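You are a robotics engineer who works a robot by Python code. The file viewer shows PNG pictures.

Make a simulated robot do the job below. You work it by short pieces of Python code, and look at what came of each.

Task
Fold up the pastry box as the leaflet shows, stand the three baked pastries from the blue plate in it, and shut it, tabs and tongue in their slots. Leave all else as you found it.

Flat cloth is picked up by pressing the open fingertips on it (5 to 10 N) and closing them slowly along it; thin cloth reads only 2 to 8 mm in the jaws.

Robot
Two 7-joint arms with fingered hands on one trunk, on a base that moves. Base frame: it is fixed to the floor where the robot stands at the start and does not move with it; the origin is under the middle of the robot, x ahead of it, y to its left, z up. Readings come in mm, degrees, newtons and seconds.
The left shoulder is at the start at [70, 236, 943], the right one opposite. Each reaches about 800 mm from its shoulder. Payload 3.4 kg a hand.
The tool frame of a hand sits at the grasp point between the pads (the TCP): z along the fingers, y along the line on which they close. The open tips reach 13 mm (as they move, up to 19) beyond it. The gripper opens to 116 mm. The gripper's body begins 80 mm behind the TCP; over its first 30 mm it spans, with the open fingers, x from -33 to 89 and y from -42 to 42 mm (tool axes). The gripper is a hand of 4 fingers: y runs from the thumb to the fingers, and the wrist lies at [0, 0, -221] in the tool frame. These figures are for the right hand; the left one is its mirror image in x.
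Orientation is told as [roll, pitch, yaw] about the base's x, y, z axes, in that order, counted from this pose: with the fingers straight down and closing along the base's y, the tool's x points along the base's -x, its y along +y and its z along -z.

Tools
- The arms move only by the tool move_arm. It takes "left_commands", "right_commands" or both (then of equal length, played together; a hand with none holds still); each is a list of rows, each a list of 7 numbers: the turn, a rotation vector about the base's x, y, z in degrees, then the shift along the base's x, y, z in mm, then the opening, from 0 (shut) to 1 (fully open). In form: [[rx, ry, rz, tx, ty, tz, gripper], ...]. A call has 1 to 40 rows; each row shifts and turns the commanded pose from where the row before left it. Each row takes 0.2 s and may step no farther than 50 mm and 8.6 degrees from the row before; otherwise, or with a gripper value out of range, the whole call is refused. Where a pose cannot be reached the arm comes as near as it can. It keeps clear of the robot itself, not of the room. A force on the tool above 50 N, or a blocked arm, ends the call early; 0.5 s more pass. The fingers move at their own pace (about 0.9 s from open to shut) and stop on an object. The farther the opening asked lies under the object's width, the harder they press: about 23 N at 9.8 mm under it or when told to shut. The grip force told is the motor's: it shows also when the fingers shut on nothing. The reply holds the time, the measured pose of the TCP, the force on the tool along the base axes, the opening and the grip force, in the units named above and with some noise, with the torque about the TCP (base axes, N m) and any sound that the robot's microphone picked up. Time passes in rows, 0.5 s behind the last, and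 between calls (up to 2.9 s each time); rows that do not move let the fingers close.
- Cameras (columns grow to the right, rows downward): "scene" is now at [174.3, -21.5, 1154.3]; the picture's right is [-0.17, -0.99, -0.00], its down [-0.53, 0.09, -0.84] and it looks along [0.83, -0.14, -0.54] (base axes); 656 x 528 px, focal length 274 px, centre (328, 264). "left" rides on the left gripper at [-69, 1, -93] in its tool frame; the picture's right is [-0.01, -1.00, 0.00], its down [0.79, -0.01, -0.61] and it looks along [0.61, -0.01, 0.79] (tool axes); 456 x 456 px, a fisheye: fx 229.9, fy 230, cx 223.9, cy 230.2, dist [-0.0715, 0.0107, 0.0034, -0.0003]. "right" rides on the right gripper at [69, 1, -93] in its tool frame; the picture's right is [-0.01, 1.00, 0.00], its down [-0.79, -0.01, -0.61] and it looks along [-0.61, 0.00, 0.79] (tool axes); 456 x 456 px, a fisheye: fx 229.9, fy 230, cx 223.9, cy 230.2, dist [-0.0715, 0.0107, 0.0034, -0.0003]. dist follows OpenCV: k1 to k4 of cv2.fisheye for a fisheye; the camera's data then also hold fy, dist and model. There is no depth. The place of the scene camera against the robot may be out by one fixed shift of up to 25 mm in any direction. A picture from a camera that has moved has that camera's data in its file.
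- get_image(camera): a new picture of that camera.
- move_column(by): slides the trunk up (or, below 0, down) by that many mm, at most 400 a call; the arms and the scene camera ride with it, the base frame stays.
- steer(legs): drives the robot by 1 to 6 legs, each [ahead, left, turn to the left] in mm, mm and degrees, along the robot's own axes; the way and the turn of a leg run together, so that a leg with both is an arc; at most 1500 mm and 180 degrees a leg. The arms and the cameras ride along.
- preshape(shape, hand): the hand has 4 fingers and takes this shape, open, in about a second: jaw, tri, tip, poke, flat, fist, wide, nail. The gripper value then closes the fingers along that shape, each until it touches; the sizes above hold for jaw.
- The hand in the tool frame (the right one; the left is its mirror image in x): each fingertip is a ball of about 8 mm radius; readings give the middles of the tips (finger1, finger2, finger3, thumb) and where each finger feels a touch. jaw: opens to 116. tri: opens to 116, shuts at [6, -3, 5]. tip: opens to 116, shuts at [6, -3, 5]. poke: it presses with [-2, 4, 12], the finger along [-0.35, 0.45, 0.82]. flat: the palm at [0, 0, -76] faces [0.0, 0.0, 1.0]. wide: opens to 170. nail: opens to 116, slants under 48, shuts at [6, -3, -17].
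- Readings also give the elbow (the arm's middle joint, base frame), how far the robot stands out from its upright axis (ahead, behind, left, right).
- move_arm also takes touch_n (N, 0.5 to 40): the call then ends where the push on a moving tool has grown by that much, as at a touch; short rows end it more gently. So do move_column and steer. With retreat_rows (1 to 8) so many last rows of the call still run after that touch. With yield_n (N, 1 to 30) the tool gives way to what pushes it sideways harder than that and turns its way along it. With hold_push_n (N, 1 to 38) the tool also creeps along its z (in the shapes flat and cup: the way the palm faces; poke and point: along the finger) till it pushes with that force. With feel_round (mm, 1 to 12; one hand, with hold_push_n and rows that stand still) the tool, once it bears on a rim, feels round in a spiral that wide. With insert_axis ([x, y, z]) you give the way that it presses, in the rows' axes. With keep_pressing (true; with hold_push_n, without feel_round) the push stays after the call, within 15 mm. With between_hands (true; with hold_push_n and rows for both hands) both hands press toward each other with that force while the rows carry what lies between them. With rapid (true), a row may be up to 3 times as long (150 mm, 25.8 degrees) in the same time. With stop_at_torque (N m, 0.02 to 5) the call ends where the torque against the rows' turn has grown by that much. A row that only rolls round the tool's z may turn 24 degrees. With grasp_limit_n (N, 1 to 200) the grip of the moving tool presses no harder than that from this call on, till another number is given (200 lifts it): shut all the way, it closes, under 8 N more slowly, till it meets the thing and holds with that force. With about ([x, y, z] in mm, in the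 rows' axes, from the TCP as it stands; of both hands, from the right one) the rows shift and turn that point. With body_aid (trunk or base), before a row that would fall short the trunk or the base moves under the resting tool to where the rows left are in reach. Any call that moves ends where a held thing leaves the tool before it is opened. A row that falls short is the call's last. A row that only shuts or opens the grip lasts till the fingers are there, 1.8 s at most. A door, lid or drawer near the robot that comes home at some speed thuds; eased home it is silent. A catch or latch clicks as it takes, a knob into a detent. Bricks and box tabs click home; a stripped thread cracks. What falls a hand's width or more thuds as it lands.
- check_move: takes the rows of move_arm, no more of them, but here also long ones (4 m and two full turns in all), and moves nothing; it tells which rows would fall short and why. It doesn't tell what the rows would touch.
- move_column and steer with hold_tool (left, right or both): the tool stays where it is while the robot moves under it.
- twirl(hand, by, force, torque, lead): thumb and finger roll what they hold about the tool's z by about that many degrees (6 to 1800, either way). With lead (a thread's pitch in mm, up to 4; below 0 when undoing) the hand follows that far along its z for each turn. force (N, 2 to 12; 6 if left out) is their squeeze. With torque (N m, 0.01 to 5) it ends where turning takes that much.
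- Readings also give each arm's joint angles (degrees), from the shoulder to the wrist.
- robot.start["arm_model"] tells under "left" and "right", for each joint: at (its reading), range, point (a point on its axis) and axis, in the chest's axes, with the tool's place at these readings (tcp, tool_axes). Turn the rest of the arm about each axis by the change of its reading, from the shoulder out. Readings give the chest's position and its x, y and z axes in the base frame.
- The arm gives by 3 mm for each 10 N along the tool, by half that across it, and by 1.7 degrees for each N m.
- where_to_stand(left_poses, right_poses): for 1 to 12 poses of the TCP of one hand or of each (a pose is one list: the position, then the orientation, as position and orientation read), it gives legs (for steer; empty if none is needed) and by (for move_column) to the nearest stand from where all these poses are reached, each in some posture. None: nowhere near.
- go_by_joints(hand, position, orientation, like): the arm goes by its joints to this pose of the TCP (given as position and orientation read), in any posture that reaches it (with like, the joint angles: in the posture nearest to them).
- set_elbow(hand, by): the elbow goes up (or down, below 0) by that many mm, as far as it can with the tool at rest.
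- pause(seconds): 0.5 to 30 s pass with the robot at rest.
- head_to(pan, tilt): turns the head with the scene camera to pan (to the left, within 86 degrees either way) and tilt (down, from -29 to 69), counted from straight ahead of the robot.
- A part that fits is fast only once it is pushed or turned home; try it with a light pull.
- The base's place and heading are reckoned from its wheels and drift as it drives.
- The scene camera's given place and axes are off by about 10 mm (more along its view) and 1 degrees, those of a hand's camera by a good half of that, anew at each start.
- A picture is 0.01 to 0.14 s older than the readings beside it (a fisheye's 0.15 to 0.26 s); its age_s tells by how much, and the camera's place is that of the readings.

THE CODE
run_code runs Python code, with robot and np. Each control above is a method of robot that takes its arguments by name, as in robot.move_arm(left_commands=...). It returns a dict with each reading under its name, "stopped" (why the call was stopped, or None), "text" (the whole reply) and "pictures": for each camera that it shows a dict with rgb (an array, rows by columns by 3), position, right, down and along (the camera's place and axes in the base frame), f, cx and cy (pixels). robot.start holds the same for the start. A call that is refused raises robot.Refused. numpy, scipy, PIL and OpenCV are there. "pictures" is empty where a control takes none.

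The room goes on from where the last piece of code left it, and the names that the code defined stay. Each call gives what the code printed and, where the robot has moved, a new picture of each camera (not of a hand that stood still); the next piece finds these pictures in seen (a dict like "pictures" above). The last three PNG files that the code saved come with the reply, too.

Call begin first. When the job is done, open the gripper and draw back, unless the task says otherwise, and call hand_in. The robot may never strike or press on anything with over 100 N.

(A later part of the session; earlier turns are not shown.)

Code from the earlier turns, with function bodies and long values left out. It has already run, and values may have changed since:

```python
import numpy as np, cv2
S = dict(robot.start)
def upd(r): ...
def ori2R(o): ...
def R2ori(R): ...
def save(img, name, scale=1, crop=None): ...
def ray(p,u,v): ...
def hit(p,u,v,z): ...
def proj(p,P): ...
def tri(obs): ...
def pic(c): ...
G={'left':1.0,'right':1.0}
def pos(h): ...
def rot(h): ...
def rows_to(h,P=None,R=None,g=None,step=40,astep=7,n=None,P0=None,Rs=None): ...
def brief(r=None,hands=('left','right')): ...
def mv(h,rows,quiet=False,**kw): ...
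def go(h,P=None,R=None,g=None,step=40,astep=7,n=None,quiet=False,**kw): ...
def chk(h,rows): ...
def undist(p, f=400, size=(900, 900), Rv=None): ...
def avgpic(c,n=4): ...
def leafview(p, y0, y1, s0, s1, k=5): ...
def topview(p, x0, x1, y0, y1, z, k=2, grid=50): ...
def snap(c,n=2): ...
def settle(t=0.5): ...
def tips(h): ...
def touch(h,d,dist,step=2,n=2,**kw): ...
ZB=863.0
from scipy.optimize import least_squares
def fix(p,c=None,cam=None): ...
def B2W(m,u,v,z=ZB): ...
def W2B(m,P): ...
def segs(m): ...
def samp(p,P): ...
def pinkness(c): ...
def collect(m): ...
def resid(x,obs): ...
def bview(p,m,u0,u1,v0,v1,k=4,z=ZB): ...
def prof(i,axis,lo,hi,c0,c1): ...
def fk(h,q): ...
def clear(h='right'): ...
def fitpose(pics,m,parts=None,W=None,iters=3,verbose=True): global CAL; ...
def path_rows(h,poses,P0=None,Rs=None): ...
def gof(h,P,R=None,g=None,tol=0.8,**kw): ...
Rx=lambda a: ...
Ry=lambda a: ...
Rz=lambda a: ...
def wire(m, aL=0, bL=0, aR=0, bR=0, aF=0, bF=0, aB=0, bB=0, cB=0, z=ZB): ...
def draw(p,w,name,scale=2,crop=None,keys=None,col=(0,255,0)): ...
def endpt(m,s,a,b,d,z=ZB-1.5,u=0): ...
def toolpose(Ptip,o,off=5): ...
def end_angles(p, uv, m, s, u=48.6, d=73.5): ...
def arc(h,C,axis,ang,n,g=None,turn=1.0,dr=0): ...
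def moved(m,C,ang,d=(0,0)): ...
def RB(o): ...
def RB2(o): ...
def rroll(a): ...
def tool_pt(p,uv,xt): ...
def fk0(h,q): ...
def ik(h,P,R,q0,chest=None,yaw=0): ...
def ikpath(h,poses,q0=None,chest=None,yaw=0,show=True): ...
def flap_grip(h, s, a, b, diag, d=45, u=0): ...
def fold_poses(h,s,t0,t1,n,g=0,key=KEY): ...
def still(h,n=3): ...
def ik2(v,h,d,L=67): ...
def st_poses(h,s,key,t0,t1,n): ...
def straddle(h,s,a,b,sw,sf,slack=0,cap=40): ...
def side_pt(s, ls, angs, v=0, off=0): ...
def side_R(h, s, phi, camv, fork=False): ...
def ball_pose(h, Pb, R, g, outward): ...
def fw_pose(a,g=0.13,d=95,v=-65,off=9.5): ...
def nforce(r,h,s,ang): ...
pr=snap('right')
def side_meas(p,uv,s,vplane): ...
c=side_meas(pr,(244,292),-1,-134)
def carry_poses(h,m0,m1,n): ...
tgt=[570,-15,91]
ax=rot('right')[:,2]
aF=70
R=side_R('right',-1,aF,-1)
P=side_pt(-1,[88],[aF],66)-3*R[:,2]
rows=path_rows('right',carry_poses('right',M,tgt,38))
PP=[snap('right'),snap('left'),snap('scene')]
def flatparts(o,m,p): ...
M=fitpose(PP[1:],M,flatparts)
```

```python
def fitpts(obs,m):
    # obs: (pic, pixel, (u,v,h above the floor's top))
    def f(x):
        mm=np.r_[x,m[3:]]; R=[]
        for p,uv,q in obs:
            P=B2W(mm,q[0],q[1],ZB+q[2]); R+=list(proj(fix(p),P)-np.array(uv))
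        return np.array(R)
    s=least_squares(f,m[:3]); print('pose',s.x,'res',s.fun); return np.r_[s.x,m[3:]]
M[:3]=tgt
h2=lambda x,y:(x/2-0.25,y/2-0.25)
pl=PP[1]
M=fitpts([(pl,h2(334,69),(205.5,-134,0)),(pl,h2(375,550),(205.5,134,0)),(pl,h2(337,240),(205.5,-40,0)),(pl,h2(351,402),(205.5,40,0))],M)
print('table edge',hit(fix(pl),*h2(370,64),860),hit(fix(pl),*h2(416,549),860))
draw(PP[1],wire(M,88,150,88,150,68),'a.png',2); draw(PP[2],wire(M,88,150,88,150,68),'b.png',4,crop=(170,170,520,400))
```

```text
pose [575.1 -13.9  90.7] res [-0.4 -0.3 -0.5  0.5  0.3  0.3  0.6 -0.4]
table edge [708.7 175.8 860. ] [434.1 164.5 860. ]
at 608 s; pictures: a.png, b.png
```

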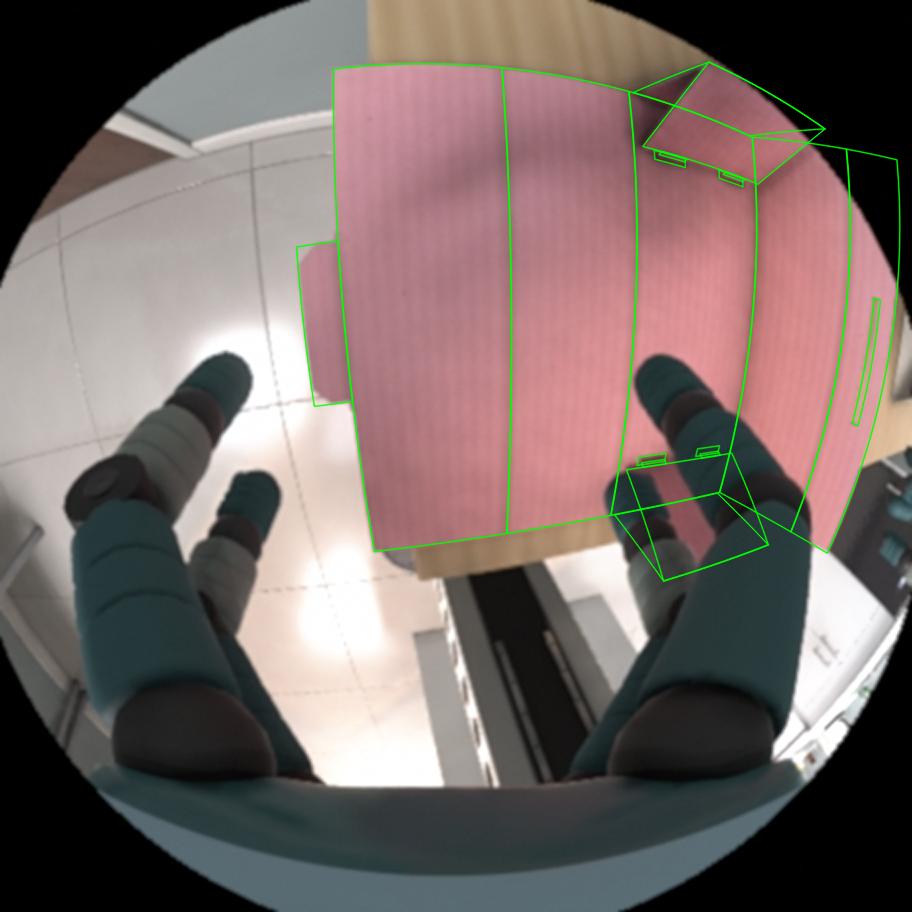

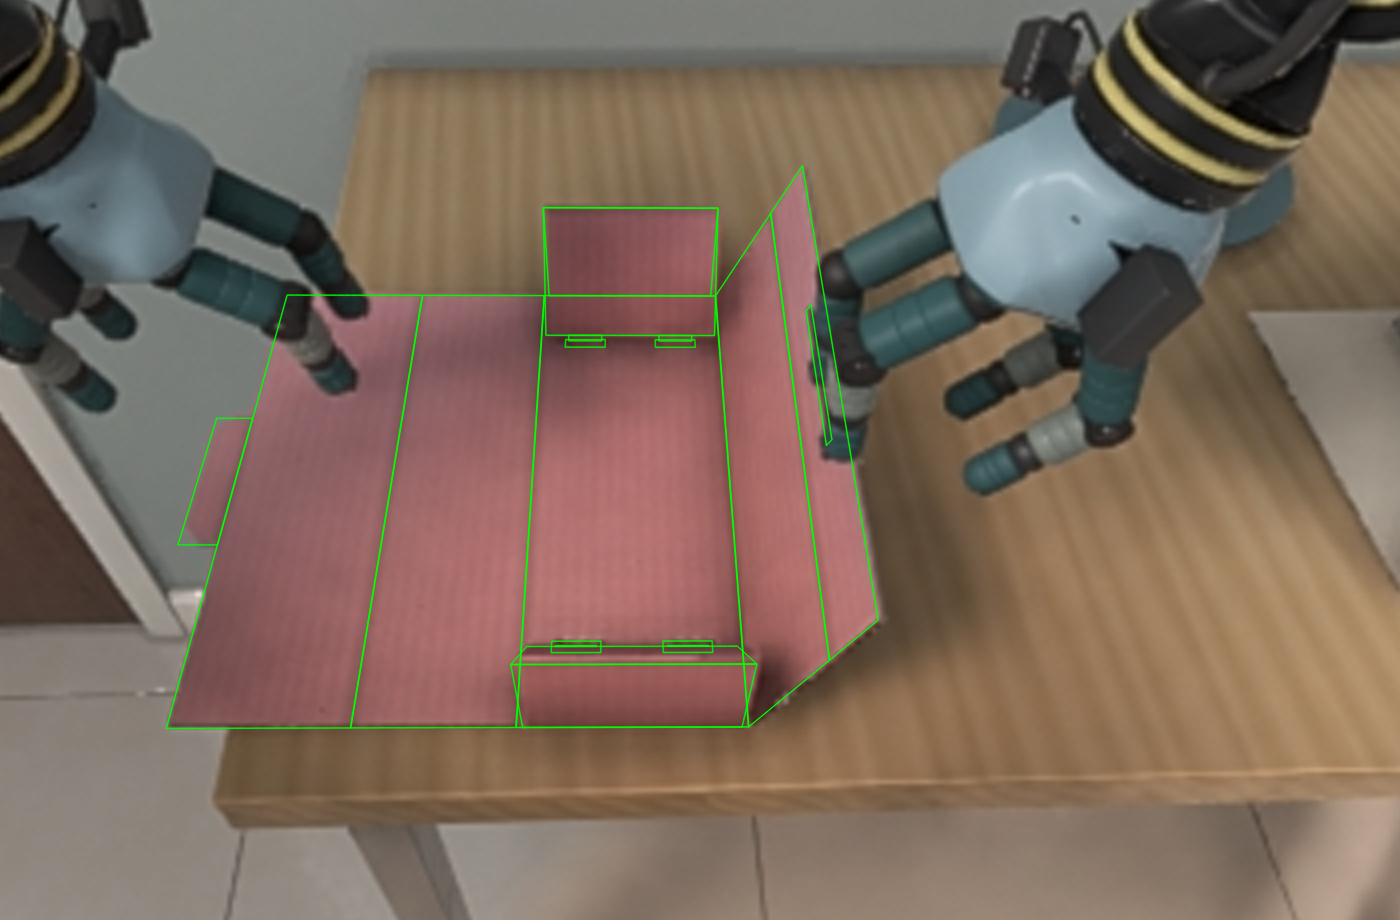

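```python
def fork_pose(h,Pb,R,g,lowdir=np.array([0,0,-1.])):
    sgn=np.sign(R[:,0]@lowdir)
    return Pb-5*R[:,2]-sgn*19*R[:,0],R,g
Rh=side_R('right',1,122,1,fork=True); Ph,_,_=fork_pose('right',B2W(M,166,0,ZB+20),Rh,1); print(Ph,R2ori(Rh))
rowsR=path_rows('right',[(pos('right')+[30,60,20],side_R('right',1,110,1,fork=True),1),(Ph+[0,0,70],Rh,1),(Ph,Rh,1)])
def tg_pose(c,s=13,off=9.5,phi=5):
    return fork_pose('left',side_pt(1,[154,s],[0,c],0,off),side_R('left',1,phi,1,fork=True),0.17)
P1,R1,_=tg_pose(0,45,20); P2,_,_=tg_pose(0,13,18)
rowsL=path_rows('left',[(P1+[0,20,90],side_R('left',1,40,1,fork=True),0.17),(P1+[0,0,20],R1,0.17),(P1,R1,0.17),(P2,R1,0.17)]+[tg_pose(c) for c in range(0,141,20)])
r=chk('left',rowsL); 
mv('left',path_rows('left',[(P1+[0,40,110],side_R('left',1,40,1,fork=True),0.17)]))
r=chk('right',rowsR)
```

```text
[572.8 165.6 897.3] [  0.  -32.   90.7]
left hand would fall short: row 15, 16, 17, 18 (row 15: joint 7 at its end (1 is at the shoulder); short by 7.0 mm and 3.0 degrees; another posture of the arm reaches the last pose; with body_aid the robot looks for a place from which the rows are in reach)
left fingertips at the last pose, as now bent (base frame): [[628.0, 188.0, 915.0], [627.0, 191.0, 877.0], [520.0, 190.0, 878.0], [520.0, 186.0, 915.0]]
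L p [571.3 282.7 968.3] o [ -0.1 -50.  -89.1] F [0.2 0.2 0.6] w 18.8 gf 0.0
every row is in reach
right fingertips at the last pose, as now bent (base frame): [[542.0, 152.0, 883.0], [541.0, 184.0, 904.0], [603.0, 184.0, 904.0], [603.0, 153.0, 885.0]]
at 611 s; pictures: scene, left
```

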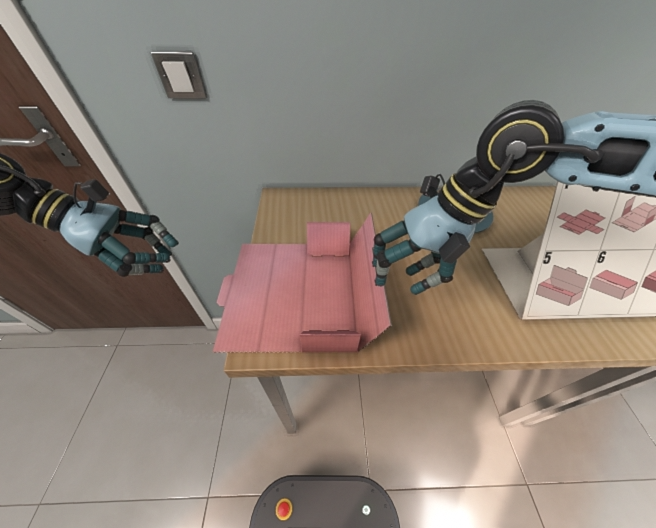

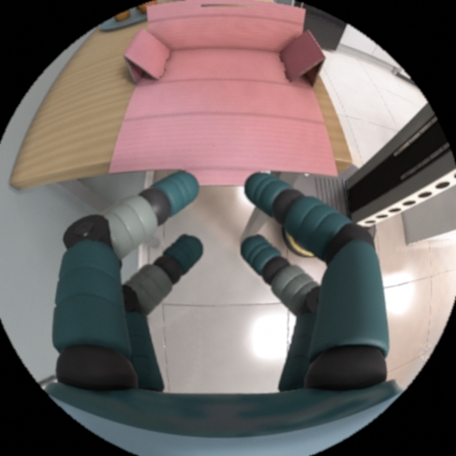

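```python
print(S['left_joint angles'],S['left_elbow'],S['chest position'])
for dz in (0,-80):
  for phi in (5,12,20):
    ch=np.array(S['chest position'])+[0,0,dz]
    print(dz,phi); ikpath('left',[tg_pose(0,45,20,phi),tg_pose(140,phi=phi)],chest=ch)
r=upd(robot.set_elbow(hand='left',by=-60)); print(S['left_joint angles'],S['left_elbow'])
rowsL=path_rows('left',[(P1+[0,0,20],R1,0.17),(P1,R1,0.17),(P2,R1,0.17)]+[tg_pose(c) for c in range(0,141,20)])
r=chk('left',rowsL)
```

```text
[62.4, 69.9, -61.3, 80.8, -50.1, 83.3, -173.1] [260.3, 467.3, 1112.3] [83.0, -12.7, 1157.5]
0 5
[  30.   26.    4.   45.  -79.  109. -172.] err 71.0 elbow [298. 345. 959.] wrist [569. 460. 881.]
[  23.   22.    5.   64.  -77.  103. -172.] err 28.3 elbow [276. 331. 938.] wrist [570. 412. 916.]
0 12
[  27.   28.    2.   55.  -79.  105. -172.] err 55.3 elbow [285. 354. 956.] wrist [569. 454. 907.]
[  22.   27.    0.   70.  -77.   99. -172.] err 16.7 elbow [271. 346. 943.] wrist [570. 405. 943.]
0 20
[  25.   32.   -3.   63.  -80.  100. -172.] err 39.0 elbow [275. 368. 959.] wrist [569. 443. 937.]
[  23.   32.   -6.   77.  -77.   94. -172.] err 3.0 elbow [267. 368. 954.] wrist [570. 394. 973.]
-80 5
[  26.   30.    5.   64.  -69.  106. -172.] err 14.1 elbow [280. 363. 879.] wrist [569. 460. 880.]
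[  24.   28.    3.   77.  -68.   99. -167.] err 0.1 elbow [274. 353. 869.] wrist [570. 412. 916.]
-80 12
[  26.   34.    0.   69.  -70.  102. -172.] err 6.2 elbow [275. 378. 887.] wrist [569. 454. 907.]
[  25.   32.   -1.   81.  -70.   96. -164.] err 0.1 elbow [274. 370. 880.] wrist [570. 405. 943.]
-80 20
[  27.   43.   -9.   75.  -67.   96. -172.] err 0.2 elbow [268. 406. 908.] wrist [569. 443. 937.]
[  27.   40.   -9.   85.  -69.   92. -162.] err 0.1 elbow [274. 396. 902.] wrist [570. 394. 973.]
[38.4, 57.6, -21.9, 80.8, -68.9, 95.9, -165.5] [266.8, 446.1, 1050.5]
left hand would fall short: row 3, 4, 5, 6 (row 3: joint 6, 7 at its end (1 is at the shoulder); short by 8.0 mm and 3.0 degrees; another posture of the arm reaches the last pose; with body_aid the robot looks for a place from which the rows are in reach)
left fingertips at the last pose, as now bent (base frame): [[592.0, 185.0, 915.0], [592.0, 188.0, 877.0], [556.0, 188.0, 877.0], [556.0, 184.0, 915.0]]
at 612 s; pictures: scene
```

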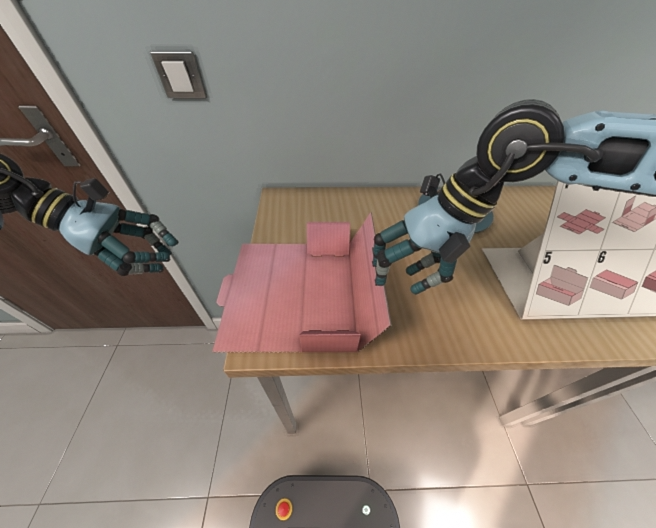

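```python
r=upd(robot.set_elbow(hand='left',by=60))
ax=rot('left')[:,2]
mv('left',[[*(-ax*20),0,0,0,0.17]]*9,quiet=True); print(S['left_joint angles'],S['left_orientation'])
def tg_pose(c,s=13,off=9.5,phi=5):
    return fork_pose('left',side_pt(1,[154,s],[0,c],0,off),side_R('left',1,phi,-1,fork=True),0.17)
P1,R1,_=tg_pose(0,40,20); P2,_,_=tg_pose(0,13,18)
rowsL=path_rows('left',[(P1+[0,10,40],R1,0.17),(P1,R1,0.17),(P2,R1,0.17)]+[tg_pose(c) for c in range(0,141,20)])
r=chk('left',rowsL)
mv('right',rowsR[:-2]); gof('right',Ph,Rh,step=15)
r=touch('right',[0,0,-1],22,step=1.0,n=2.5)
r=mv('right',[[0,0,0,0,0,0,1]]*7,hold_push_n=18,keep_pressing=True); print(tips('right'))
draw(snap('right'),wire(M,88,150,88,150,68),'a.png',2,keys=['B'])
```

```text
[71.6, 70.7, -72.3, 80.5, -46.3, 82.2, 6.2] [0.8, 50.1, 91.6]
every row is in reach
left fingertips at the last pose, as now bent (base frame): [[555.0, 189.0, 878.0], [555.0, 185.0, 916.0], [591.0, 186.0, 916.0], [591.0, 189.0, 878.0]]
R p [569.9 164.5 967.3] o [  0.2 -32.   90.5] F [ 0.4  0.4 -0.2] w 115.0 gf 0.0
R p [573.2 165.4 897.2] o [ -0.1 -32.   90.9] F [ 0.5 -0.1 -1.1] w 115.0 gf 0.1
R p [572.9 167.  883.3] o [  0.  -31.9  90.8] F [-0.1  0.1  0.7] w 115.4 gf 0.2
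  STOPPED: stopped in row 16 (right hand): the force on the tool changed by as much as was asked; the commanded pose now lies on the row's line, as far along as the tool got
  | right_touch: [[21.6, 65.8, 10.3], -, -, [23.8, -66.1, 11.0]]
  | stopped in row 16 (right hand): the force on the tool changed by as much as was asked; the commanded pose now lies on the row's line, as far along as the tool got
R p [575.2 168.8 882.3] o [  0.  -31.5  91. ] F [ 0.4 -5.2 15.4] w 114.1 gf 0.0
  | left_mean force: [-0.04, 0.05, 0.12]
  | right_mean force: [0.51, -4.38, 14.36]
  | right_still pressing with: 18
  | right_touch: [[23.5, 74.1, 8.7], -, -, [23.2, -74.1, 9.0]]
[[508.1 153.8 868.2]
 [509.  186.5 888. ]
 [641.1 188.1 887.7]
 [642.1 155.1 868.5]]
at 629 s; pictures: scene, right, left, a.png
```

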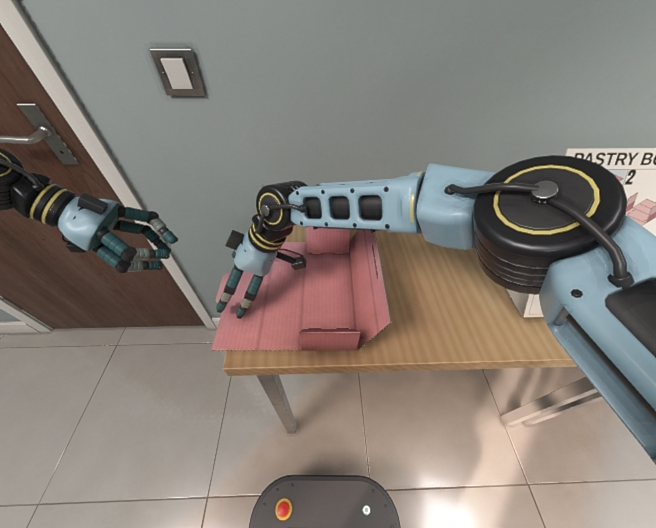

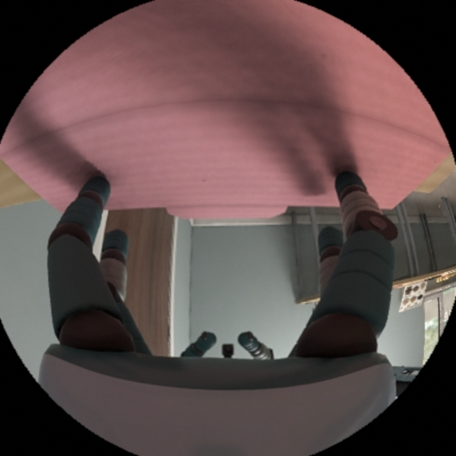

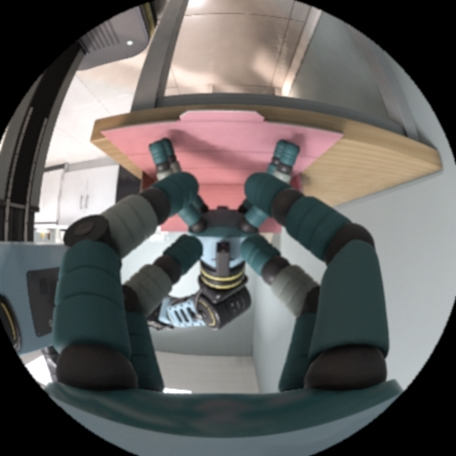

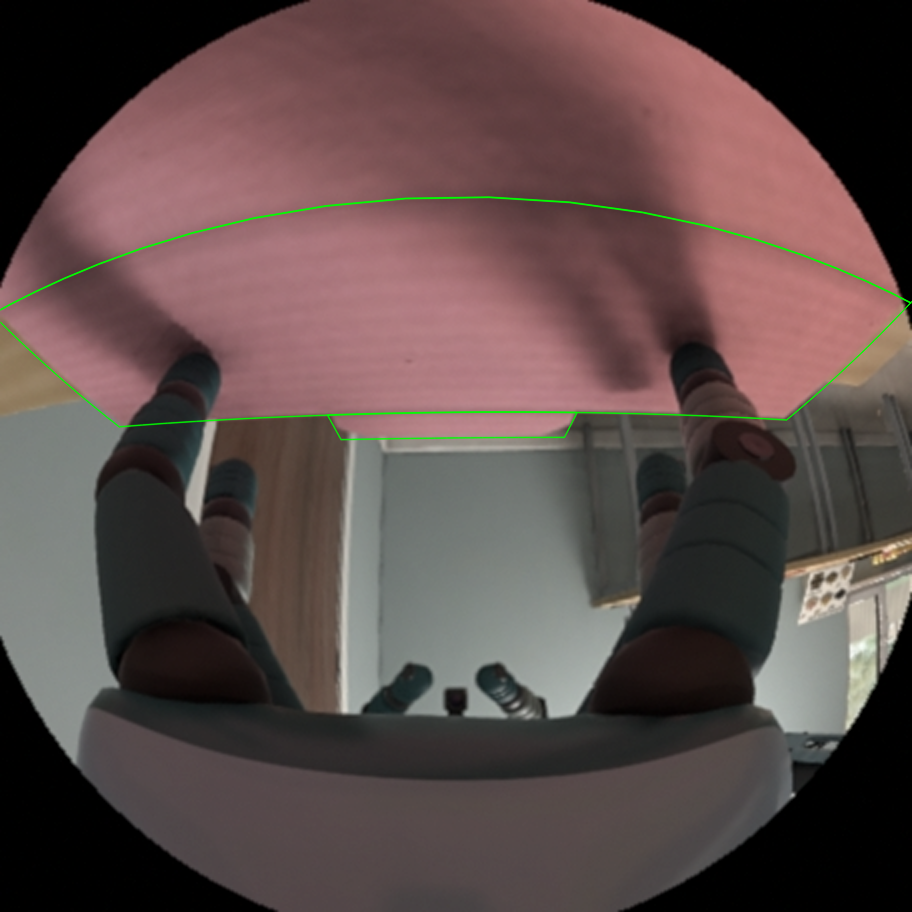

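```python
mv('left',path_rows('left',[(P1+[0,10,40],R1,0.17)]),quiet=True); gof('left',P1,R1,step=10); gof('left',P2,R1,step=6); print(tips('left'))
c0=0
go('left',tg_pose(0)[0],R1,n=4,quiet=True)
for c1 in (30,60,90):
    r=mv('left',path_rows('left',[tg_pose(c) for c in np.linspace(c0,c1,6)[1:]])+still('left',3),quiet=True); print(c1,pos('left'),nforce(r,'left',1,c1),r['stopped'],'out of reach' in r['text']); c0=c1
draw(snap('right'),wire(M,88,150,88,150,68,0,0,0,90),'a.png',4,keys=['B2'],crop=(130,130,330,280)); draw(snap('scene'),None,'b.png',10,crop=(180,240,280,330))
```

```text
L p [572.8 234.3 861.2] o [-0.1 85.1 90.5] F [-0.1 -0.3  0. ] w 18.8 gf 0.1
  | right_still pressing with: 18
  | right_touch: [[22.8, 73.4, 9.8], -, -, [22.3, -71.9, 10.6]]
L p [572.9 207.1 862.7] o [-0.2 85.1 90.8] F [0.2 0.1 0.8] w 18.8 gf 0.1
  | right_still pressing with: 18
  | right_touch: [[23.0, 72.1, 10.6], -, -, [23.0, -72.0, 10.3]]
[[555.4 204.1 843.6]
 [555.7 199.  881.1]
 [590.8 200.9 881.2]
 [591.2 204.3 842.9]]
30 [571.5 210.9 875.2] (np.float64(6.69), np.float64(-5.05)) None False
60 [573.6 211.2 888.4] (np.float64(9.47), np.float64(-10.09)) None False
90 [573.2 203.9 899.5] (np.float64(3.54), np.float64(-1.84)) None False
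at 646 s; pictures: scene, left, a.png, b.png
```

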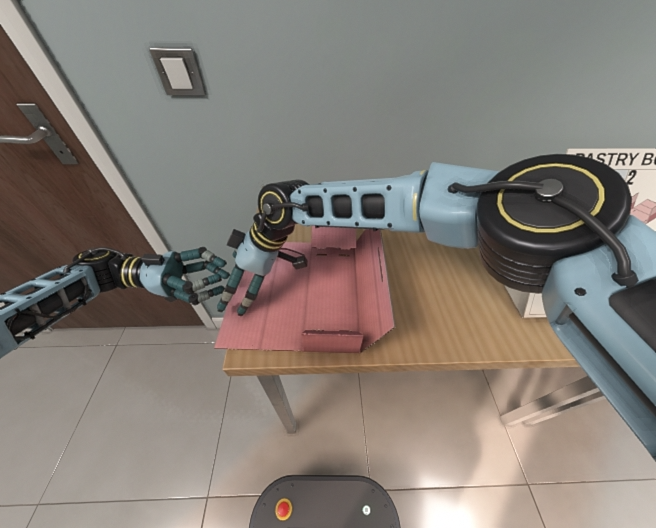

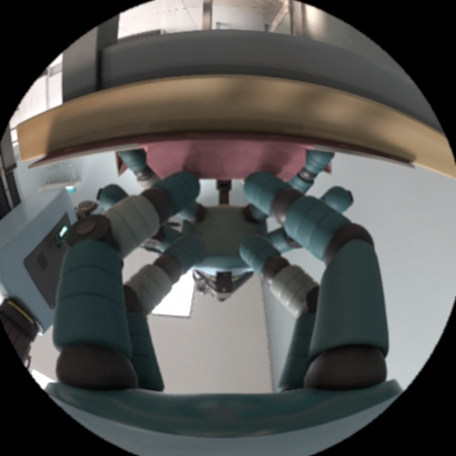

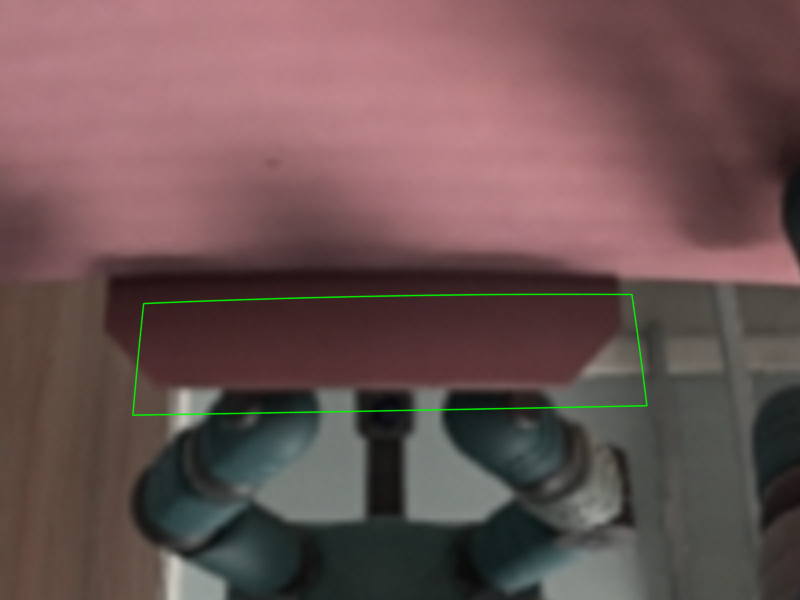

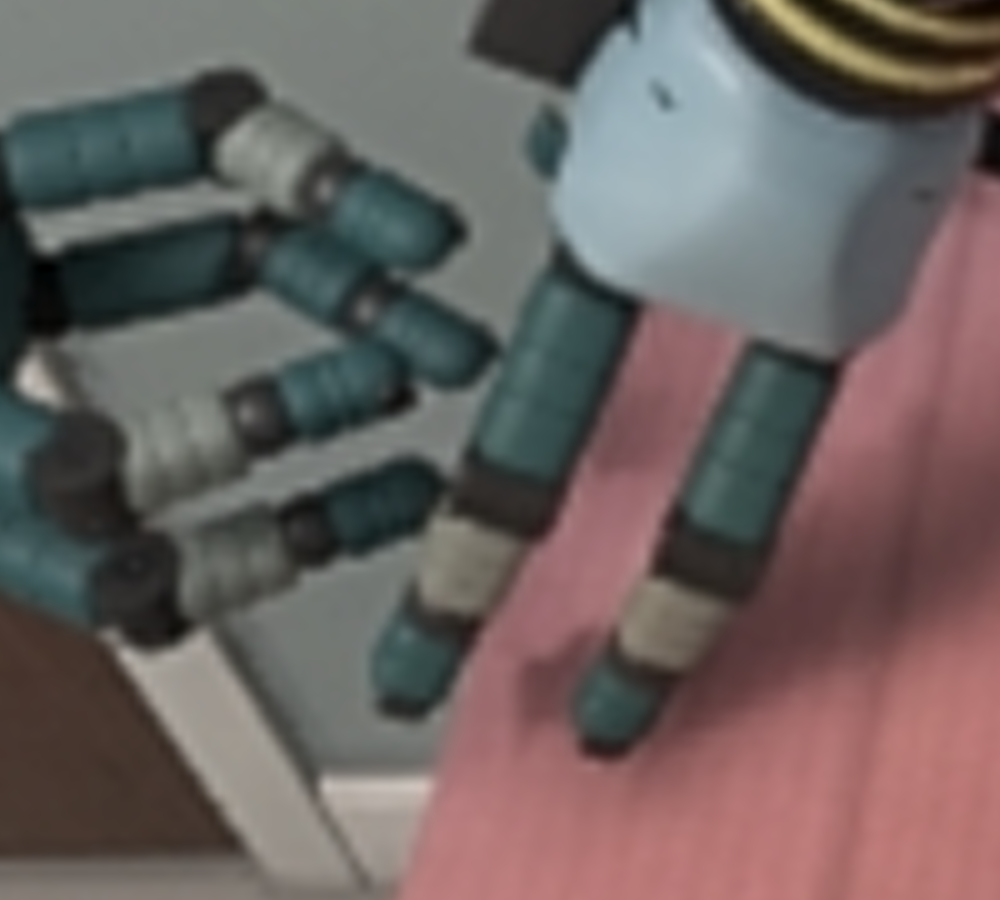

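```python
pr=snap('right'); pl=snap('left')
draw(pr,None,'a.png',3,crop=(0,80,456,280)); draw(pl,None,'b.png',3,crop=(0,80,456,280)); print(S['right_position'],tips('left'))
```

```text
[575.7, 166.6, 883.4] [[555.6 201.  880.4]
 [556.  196.1 918. ]
 [591.1 197.6 918. ]
 [591.5 200.2 880.3]]
at 646 s; pictures: a.png, b.png
```

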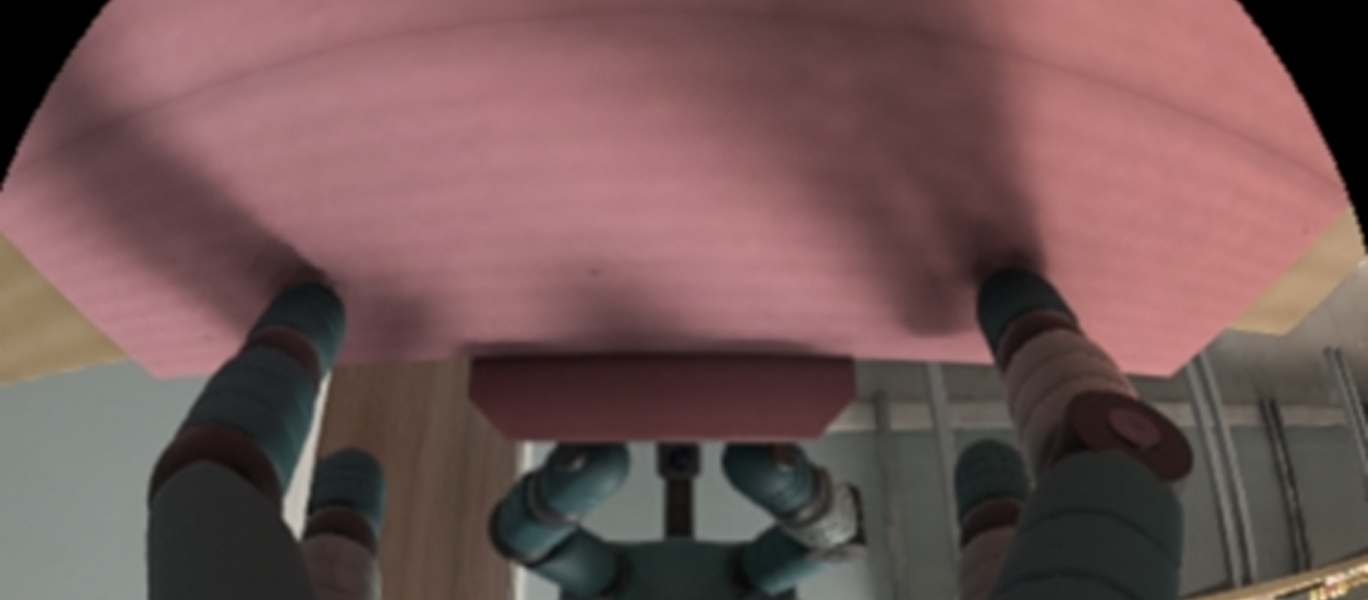

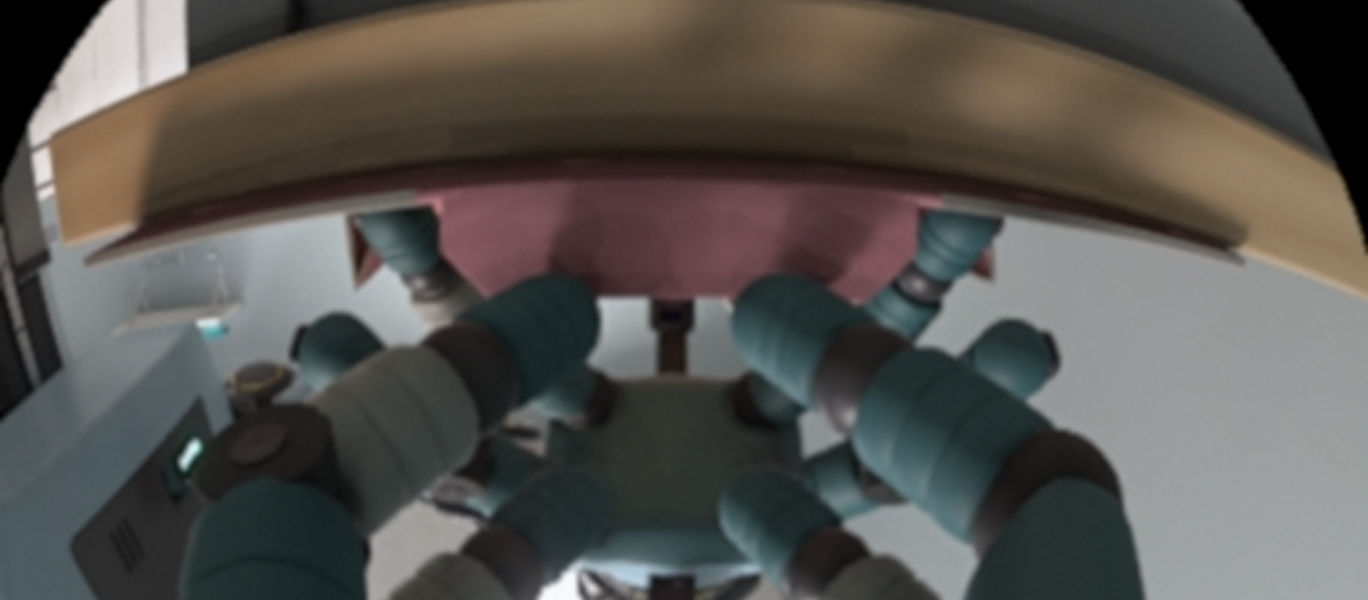

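```python
def px(x,y,k,x0=0,y0=0): return ((x+0.5)/k-0.5+x0,(y+0.5)/k-0.5+y0)
q=lambda x,y:px(x,y,3,0,80)
M=fitpts([(pr,q(157,378),(205.5,-134,0)),(pr,q(1172,375),(205.5,134,0)),(pr,q(472,357),(204,-40,0)),(pr,q(852,357),(204,40,0)),(pl,q(87,267),(205.5,134,0)),(pl,q(1243,265),(205.5,-134,0))],M)
T,res=tri([(fix(pr),*q(662,441)),(fix(pl),*q(690,297))]); u,v=W2B(M,T); print(T,res,u-205.5,v,T[2]-861.5,np.degrees(np.arctan2(T[2]-861.5,u-205.5)))
u,v=W2B(M,tips('left')); print(u-205.5,v,tips('left')[:,2]-861.5)
```

```text
pose [571.8 -21.4  88.8] res [-0.9  0.6 -0.5 -0.3 -0.7 -0.7  1.4 -1.4 -0.3  1.6  0.1  2.4]
[576.8 209.4 871.7] [array([0.1, 0.1]), array([ 0.1, -0.2])] 25.417151461138474 -0.2248916156371692 10.231149160468362 21.926231810624714
[16.6 11.7 13.9 16.5] [ 20.8  20.3 -14.7 -15.1] [18.9 56.5 56.5 18.8]
at 646 s; pictures: none, as the robot has not moved
```

```python
keyT=np.array([(72,17,10.5,5),(90,15.5,10.3,8),(110,15,10,12),(125,15,9.8,15),(135,15,9.7,16)],float)
def tgk(t): return tg_pose(*[np.interp(t,np.arange(len(keyT)),keyT[:,k]) for k in range(4)])
go('left',*tgk(0)[:2],n=3,quiet=True)
for t in (1,2,3,4):
    r=mv('left',path_rows('left',[tgk(x) for x in np.linspace(t-1,t,5)[1:]])+still('left',3),quiet=True)
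    u,v=W2B(M,tips('left')); print(keyT[t,0],(u-205.5)[[0,3]],tips('left')[[0,3],2]-861.5,nforce(r,'left',1,keyT[t,0]),r['stopped'],'out of reach' in r['text'])
pr=snap('right'); draw(pr,wire(M,88,150,88,150,68,0,0,0,135),'a.png',4,keys=['B2','B1'],crop=(130,130,330,280))
mv('left',path_rows('left',[tg_pose(c,17,11,16) for c in (120,100,80)]+[tg_pose(60,24,20,16),tg_pose(50,60,30,16)]),quiet=True); settle(2)
pr=snap('right'); draw(pr,wire(M,88,150,88,150,68,0,0,0,90),'b.png',4,keys=['B2','B1'],crop=(130,130,330,280)); draw(snap('scene'),None,'c.png',10,crop=(180,240,280,330))
```

```text
90.0 [11.3 10.1] [16.4 16.1] (np.float64(2.62), np.float64(1.24)) None False
110.0 [4.7 4.6] [17.8 18.5] (np.float64(4.48), np.float64(-0.59)) None False
125.0 [-0.  -0.6] [20.5 19.9] (np.float64(4.66), np.float64(-0.73)) None False
135.0 [-3.2 -3.7] [18.7 19.5] (np.float64(10.28), np.float64(0.26)) None False
at 658 s; pictures: scene, left, a.png, b.png, c.png
```

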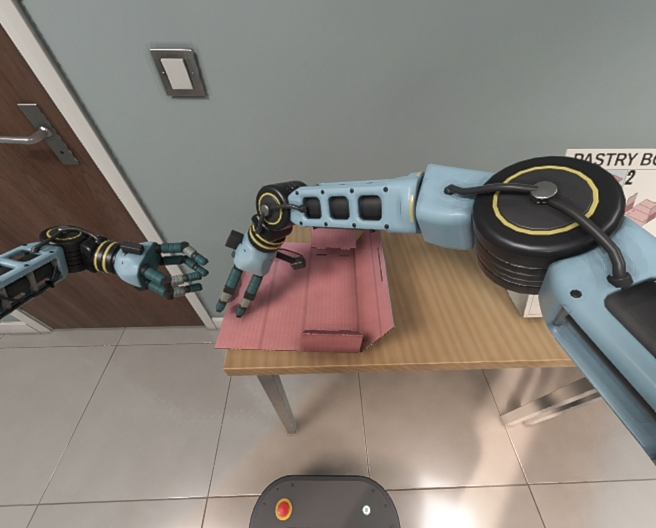

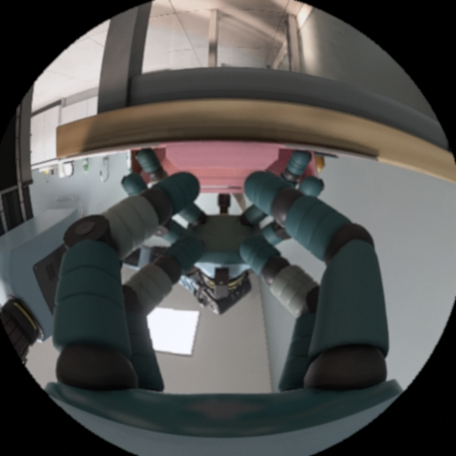

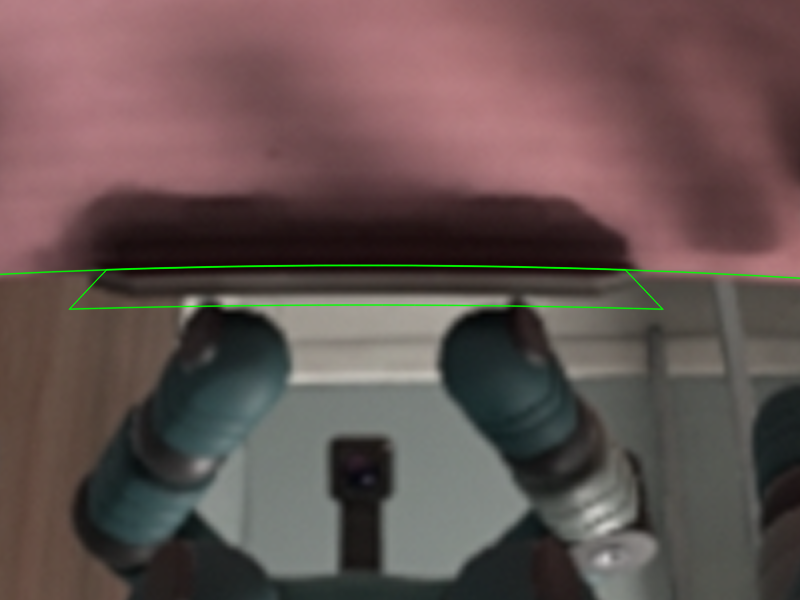

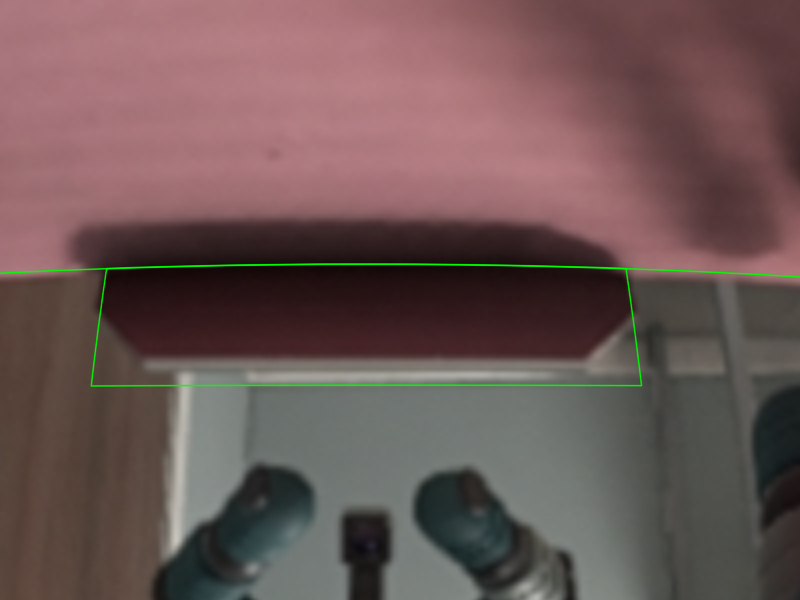

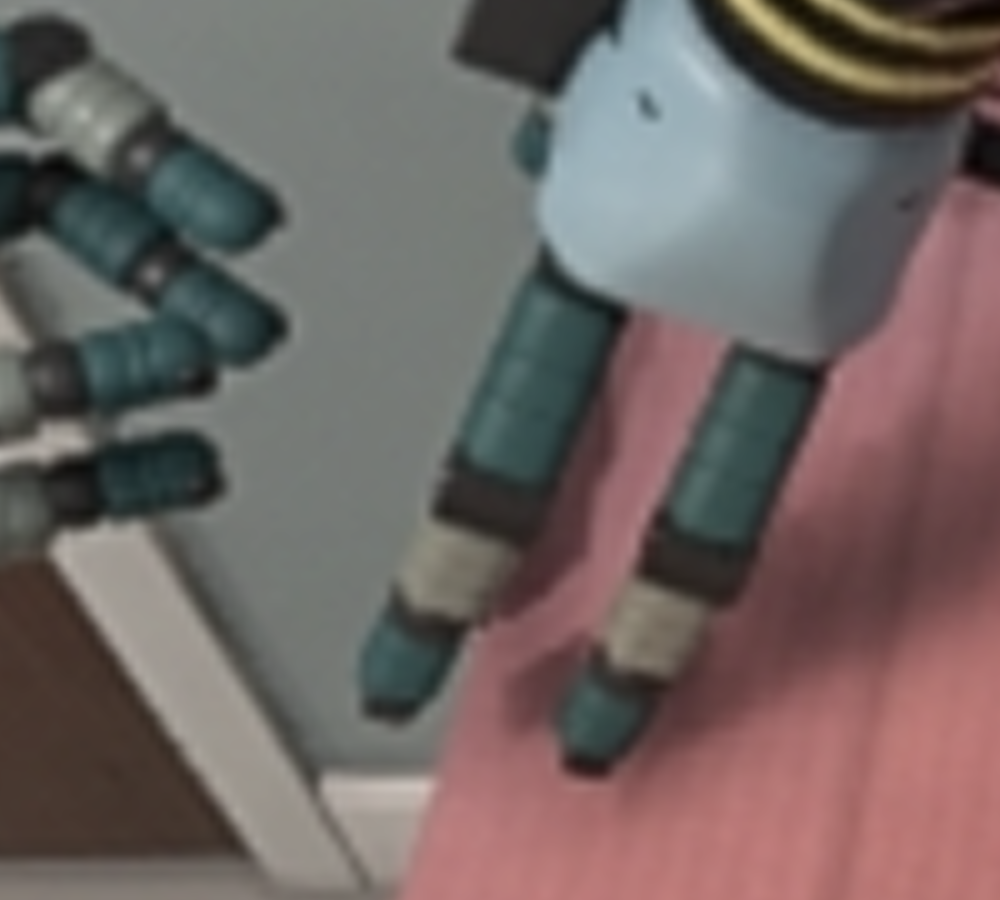

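```python
mv('right',[[0,0,0,0,-1,5,1],[0,0,0,0,-10,25,1],[0,0,0,0,-20,30,1]],quiet=True)
go('right',B2W(M,-10,0,1010),side_R('right',1,105,1,fork=True),g=0.6,step=25,quiet=True)
go('left',pos('left')+[0,20,70],side_R('left',1,40,-1,fork=True),step=20,quiet=True)
go('left',[560,230,950],side_R('left',1,70,-1),g=1,step=20,quiet=True)
go('left',[545,190,925],[0,-5,0],step=15); settle()
pl=snap('left',3); draw(pl,wire(M,88,150,88,150,68,0,0,0,100),'a.png',2,keys=['B2','B1']); draw(pl,None,'b.png',6,crop=(170,90,290,290))
```

```text
L p [544.6 189.1 924.1] o [ 0.2 -5.1  0.2] F [-0.5 -0.3  0.3] w 115.7 gf 0.0
at 670 s; pictures: scene, right, left, a.png, b.png
```

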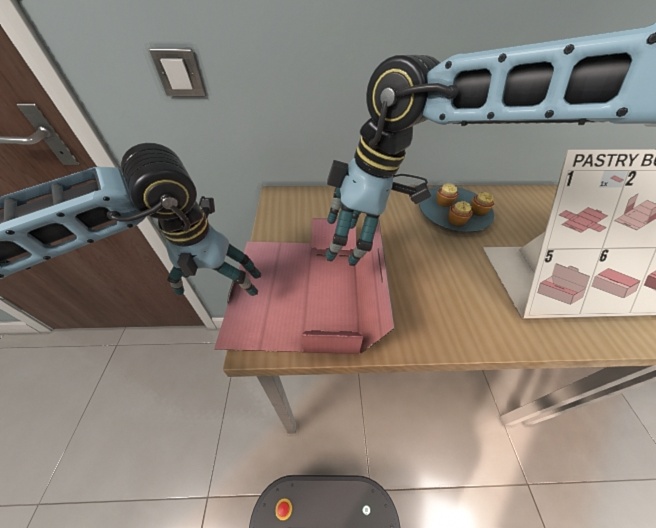

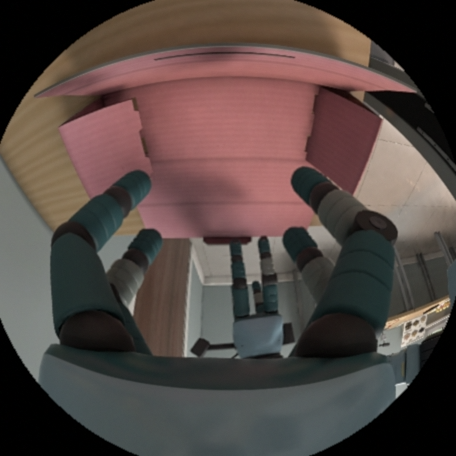

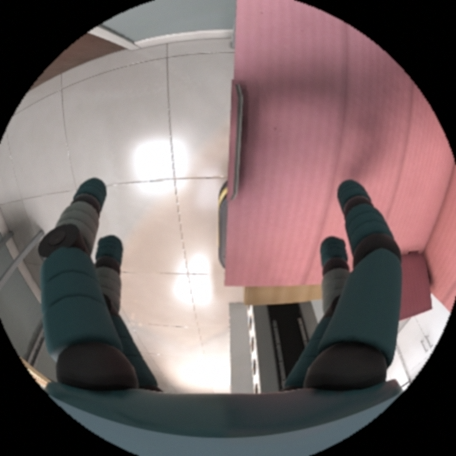

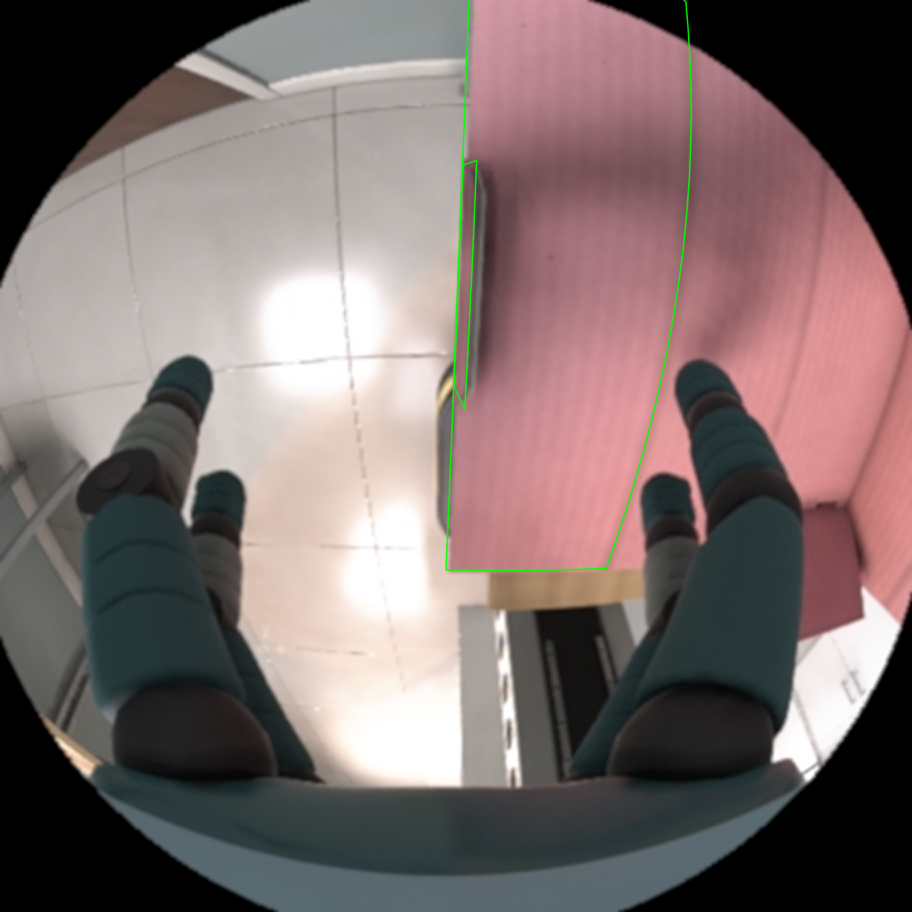

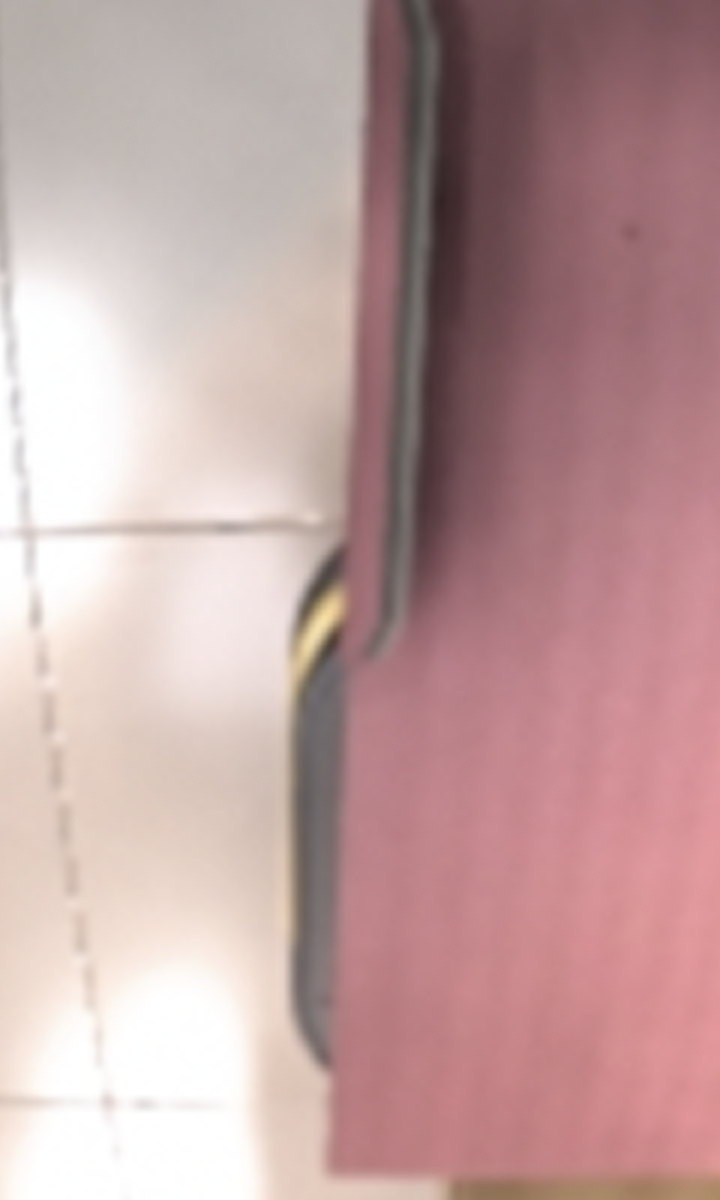

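```python
q=lambda x,y:px(x,y,6,170,90); h2=lambda x,y:px(x,y,2)
M=fitpts([(pl,q(328,1175),(206.2,134,0)),(pl,h2(472,2),(206.2,-93,0)),(pl,q(345,655),(206.2,40,0))]+[(pl,h2(610,570),(124.5,134,0))],M) if False else M
def line_off(p,pts,z): return [np.round(W2B(M,hit(fix(p),*uv,z)),1) for uv in pts]
print('lid edge',line_off(pl,[q(328,1175),q(340,750),h2(470,30),h2(467,120)],862))
print('tongue tip',line_off(pl,[q(395,400),q(425,400),q(403,150),q(436,150)],880.5))
Rh=side_R('right',1,118,1,fork=True); Ph,_,_=fork_pose('right',B2W(M,22,0,ZB+20),Rh,0.6); print(Ph)
go('right',Ph+[0,-15,50],Rh,g=0.6,step=15,quiet=True); gof('right',Ph,Rh,step=12)
r=touch('right',[0,0,-1],22,step=1.0,n=2.5)
r=mv('right',[[0,0,0,0,0,0,0.6]]*7,hold_push_n=16,keep_pressing=True); print(tips('right'))
draw(snap('right'),wire(M,88,150,88,150,68,0,0,0,100),'a.png',2)
```

```text
lid edge [array([203.8, 136.4]), array([204.9,  58.9]), array([204.6, -95.5]), array([204.5, -57.2])]
tongue tip [array([201.4,   8.2]), array([198.4,   8.1]), array([201.8, -18. ]), array([198.6, -18.2])]
[572.5  15.  896.3]
R p [573.2  15.2 895.9] o [  0.  -28.1  88.7] F [ 0.  -0.3  0.6] w 70.2 gf 0.0
R p [574.1  15.4 885.2] o [  0.  -28.   88.8] F [-0.4 -0.2 -0.5] w 70.2 gf 0.0
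  STOPPED: stopped in row 14 (right hand): the force on the tool changed by as much as was asked; the commanded pose now lies on the row's line, as far along as the tool got
  | stopped in row 14 (right hand): the force on the tool changed by as much as was asked; the commanded pose now lies on the row's line, as far along as the tool got
R p [574.5  16.8 884.8] o [  0.1 -27.7  88.6] F [ 0.1 -5.5 14.7] w 69.2 gf 0.1
  | left_mean force: [0.17, 0.01, 0.14]
  | right_mean force: [-0.06, -3.99, 12.87]
  | right_still pressing with: 16
  | right_touch: [[22.8, 48.6, 13.3], -, -, [23.0, -46.8, 13.2]]
[[531.    2.7 872.8]
 [531.7  37.2 889.5]
 [617.9  34.7 889.5]
 [616.7   1.8 873.2]]
at 681 s; pictures: scene, right, a.png
```

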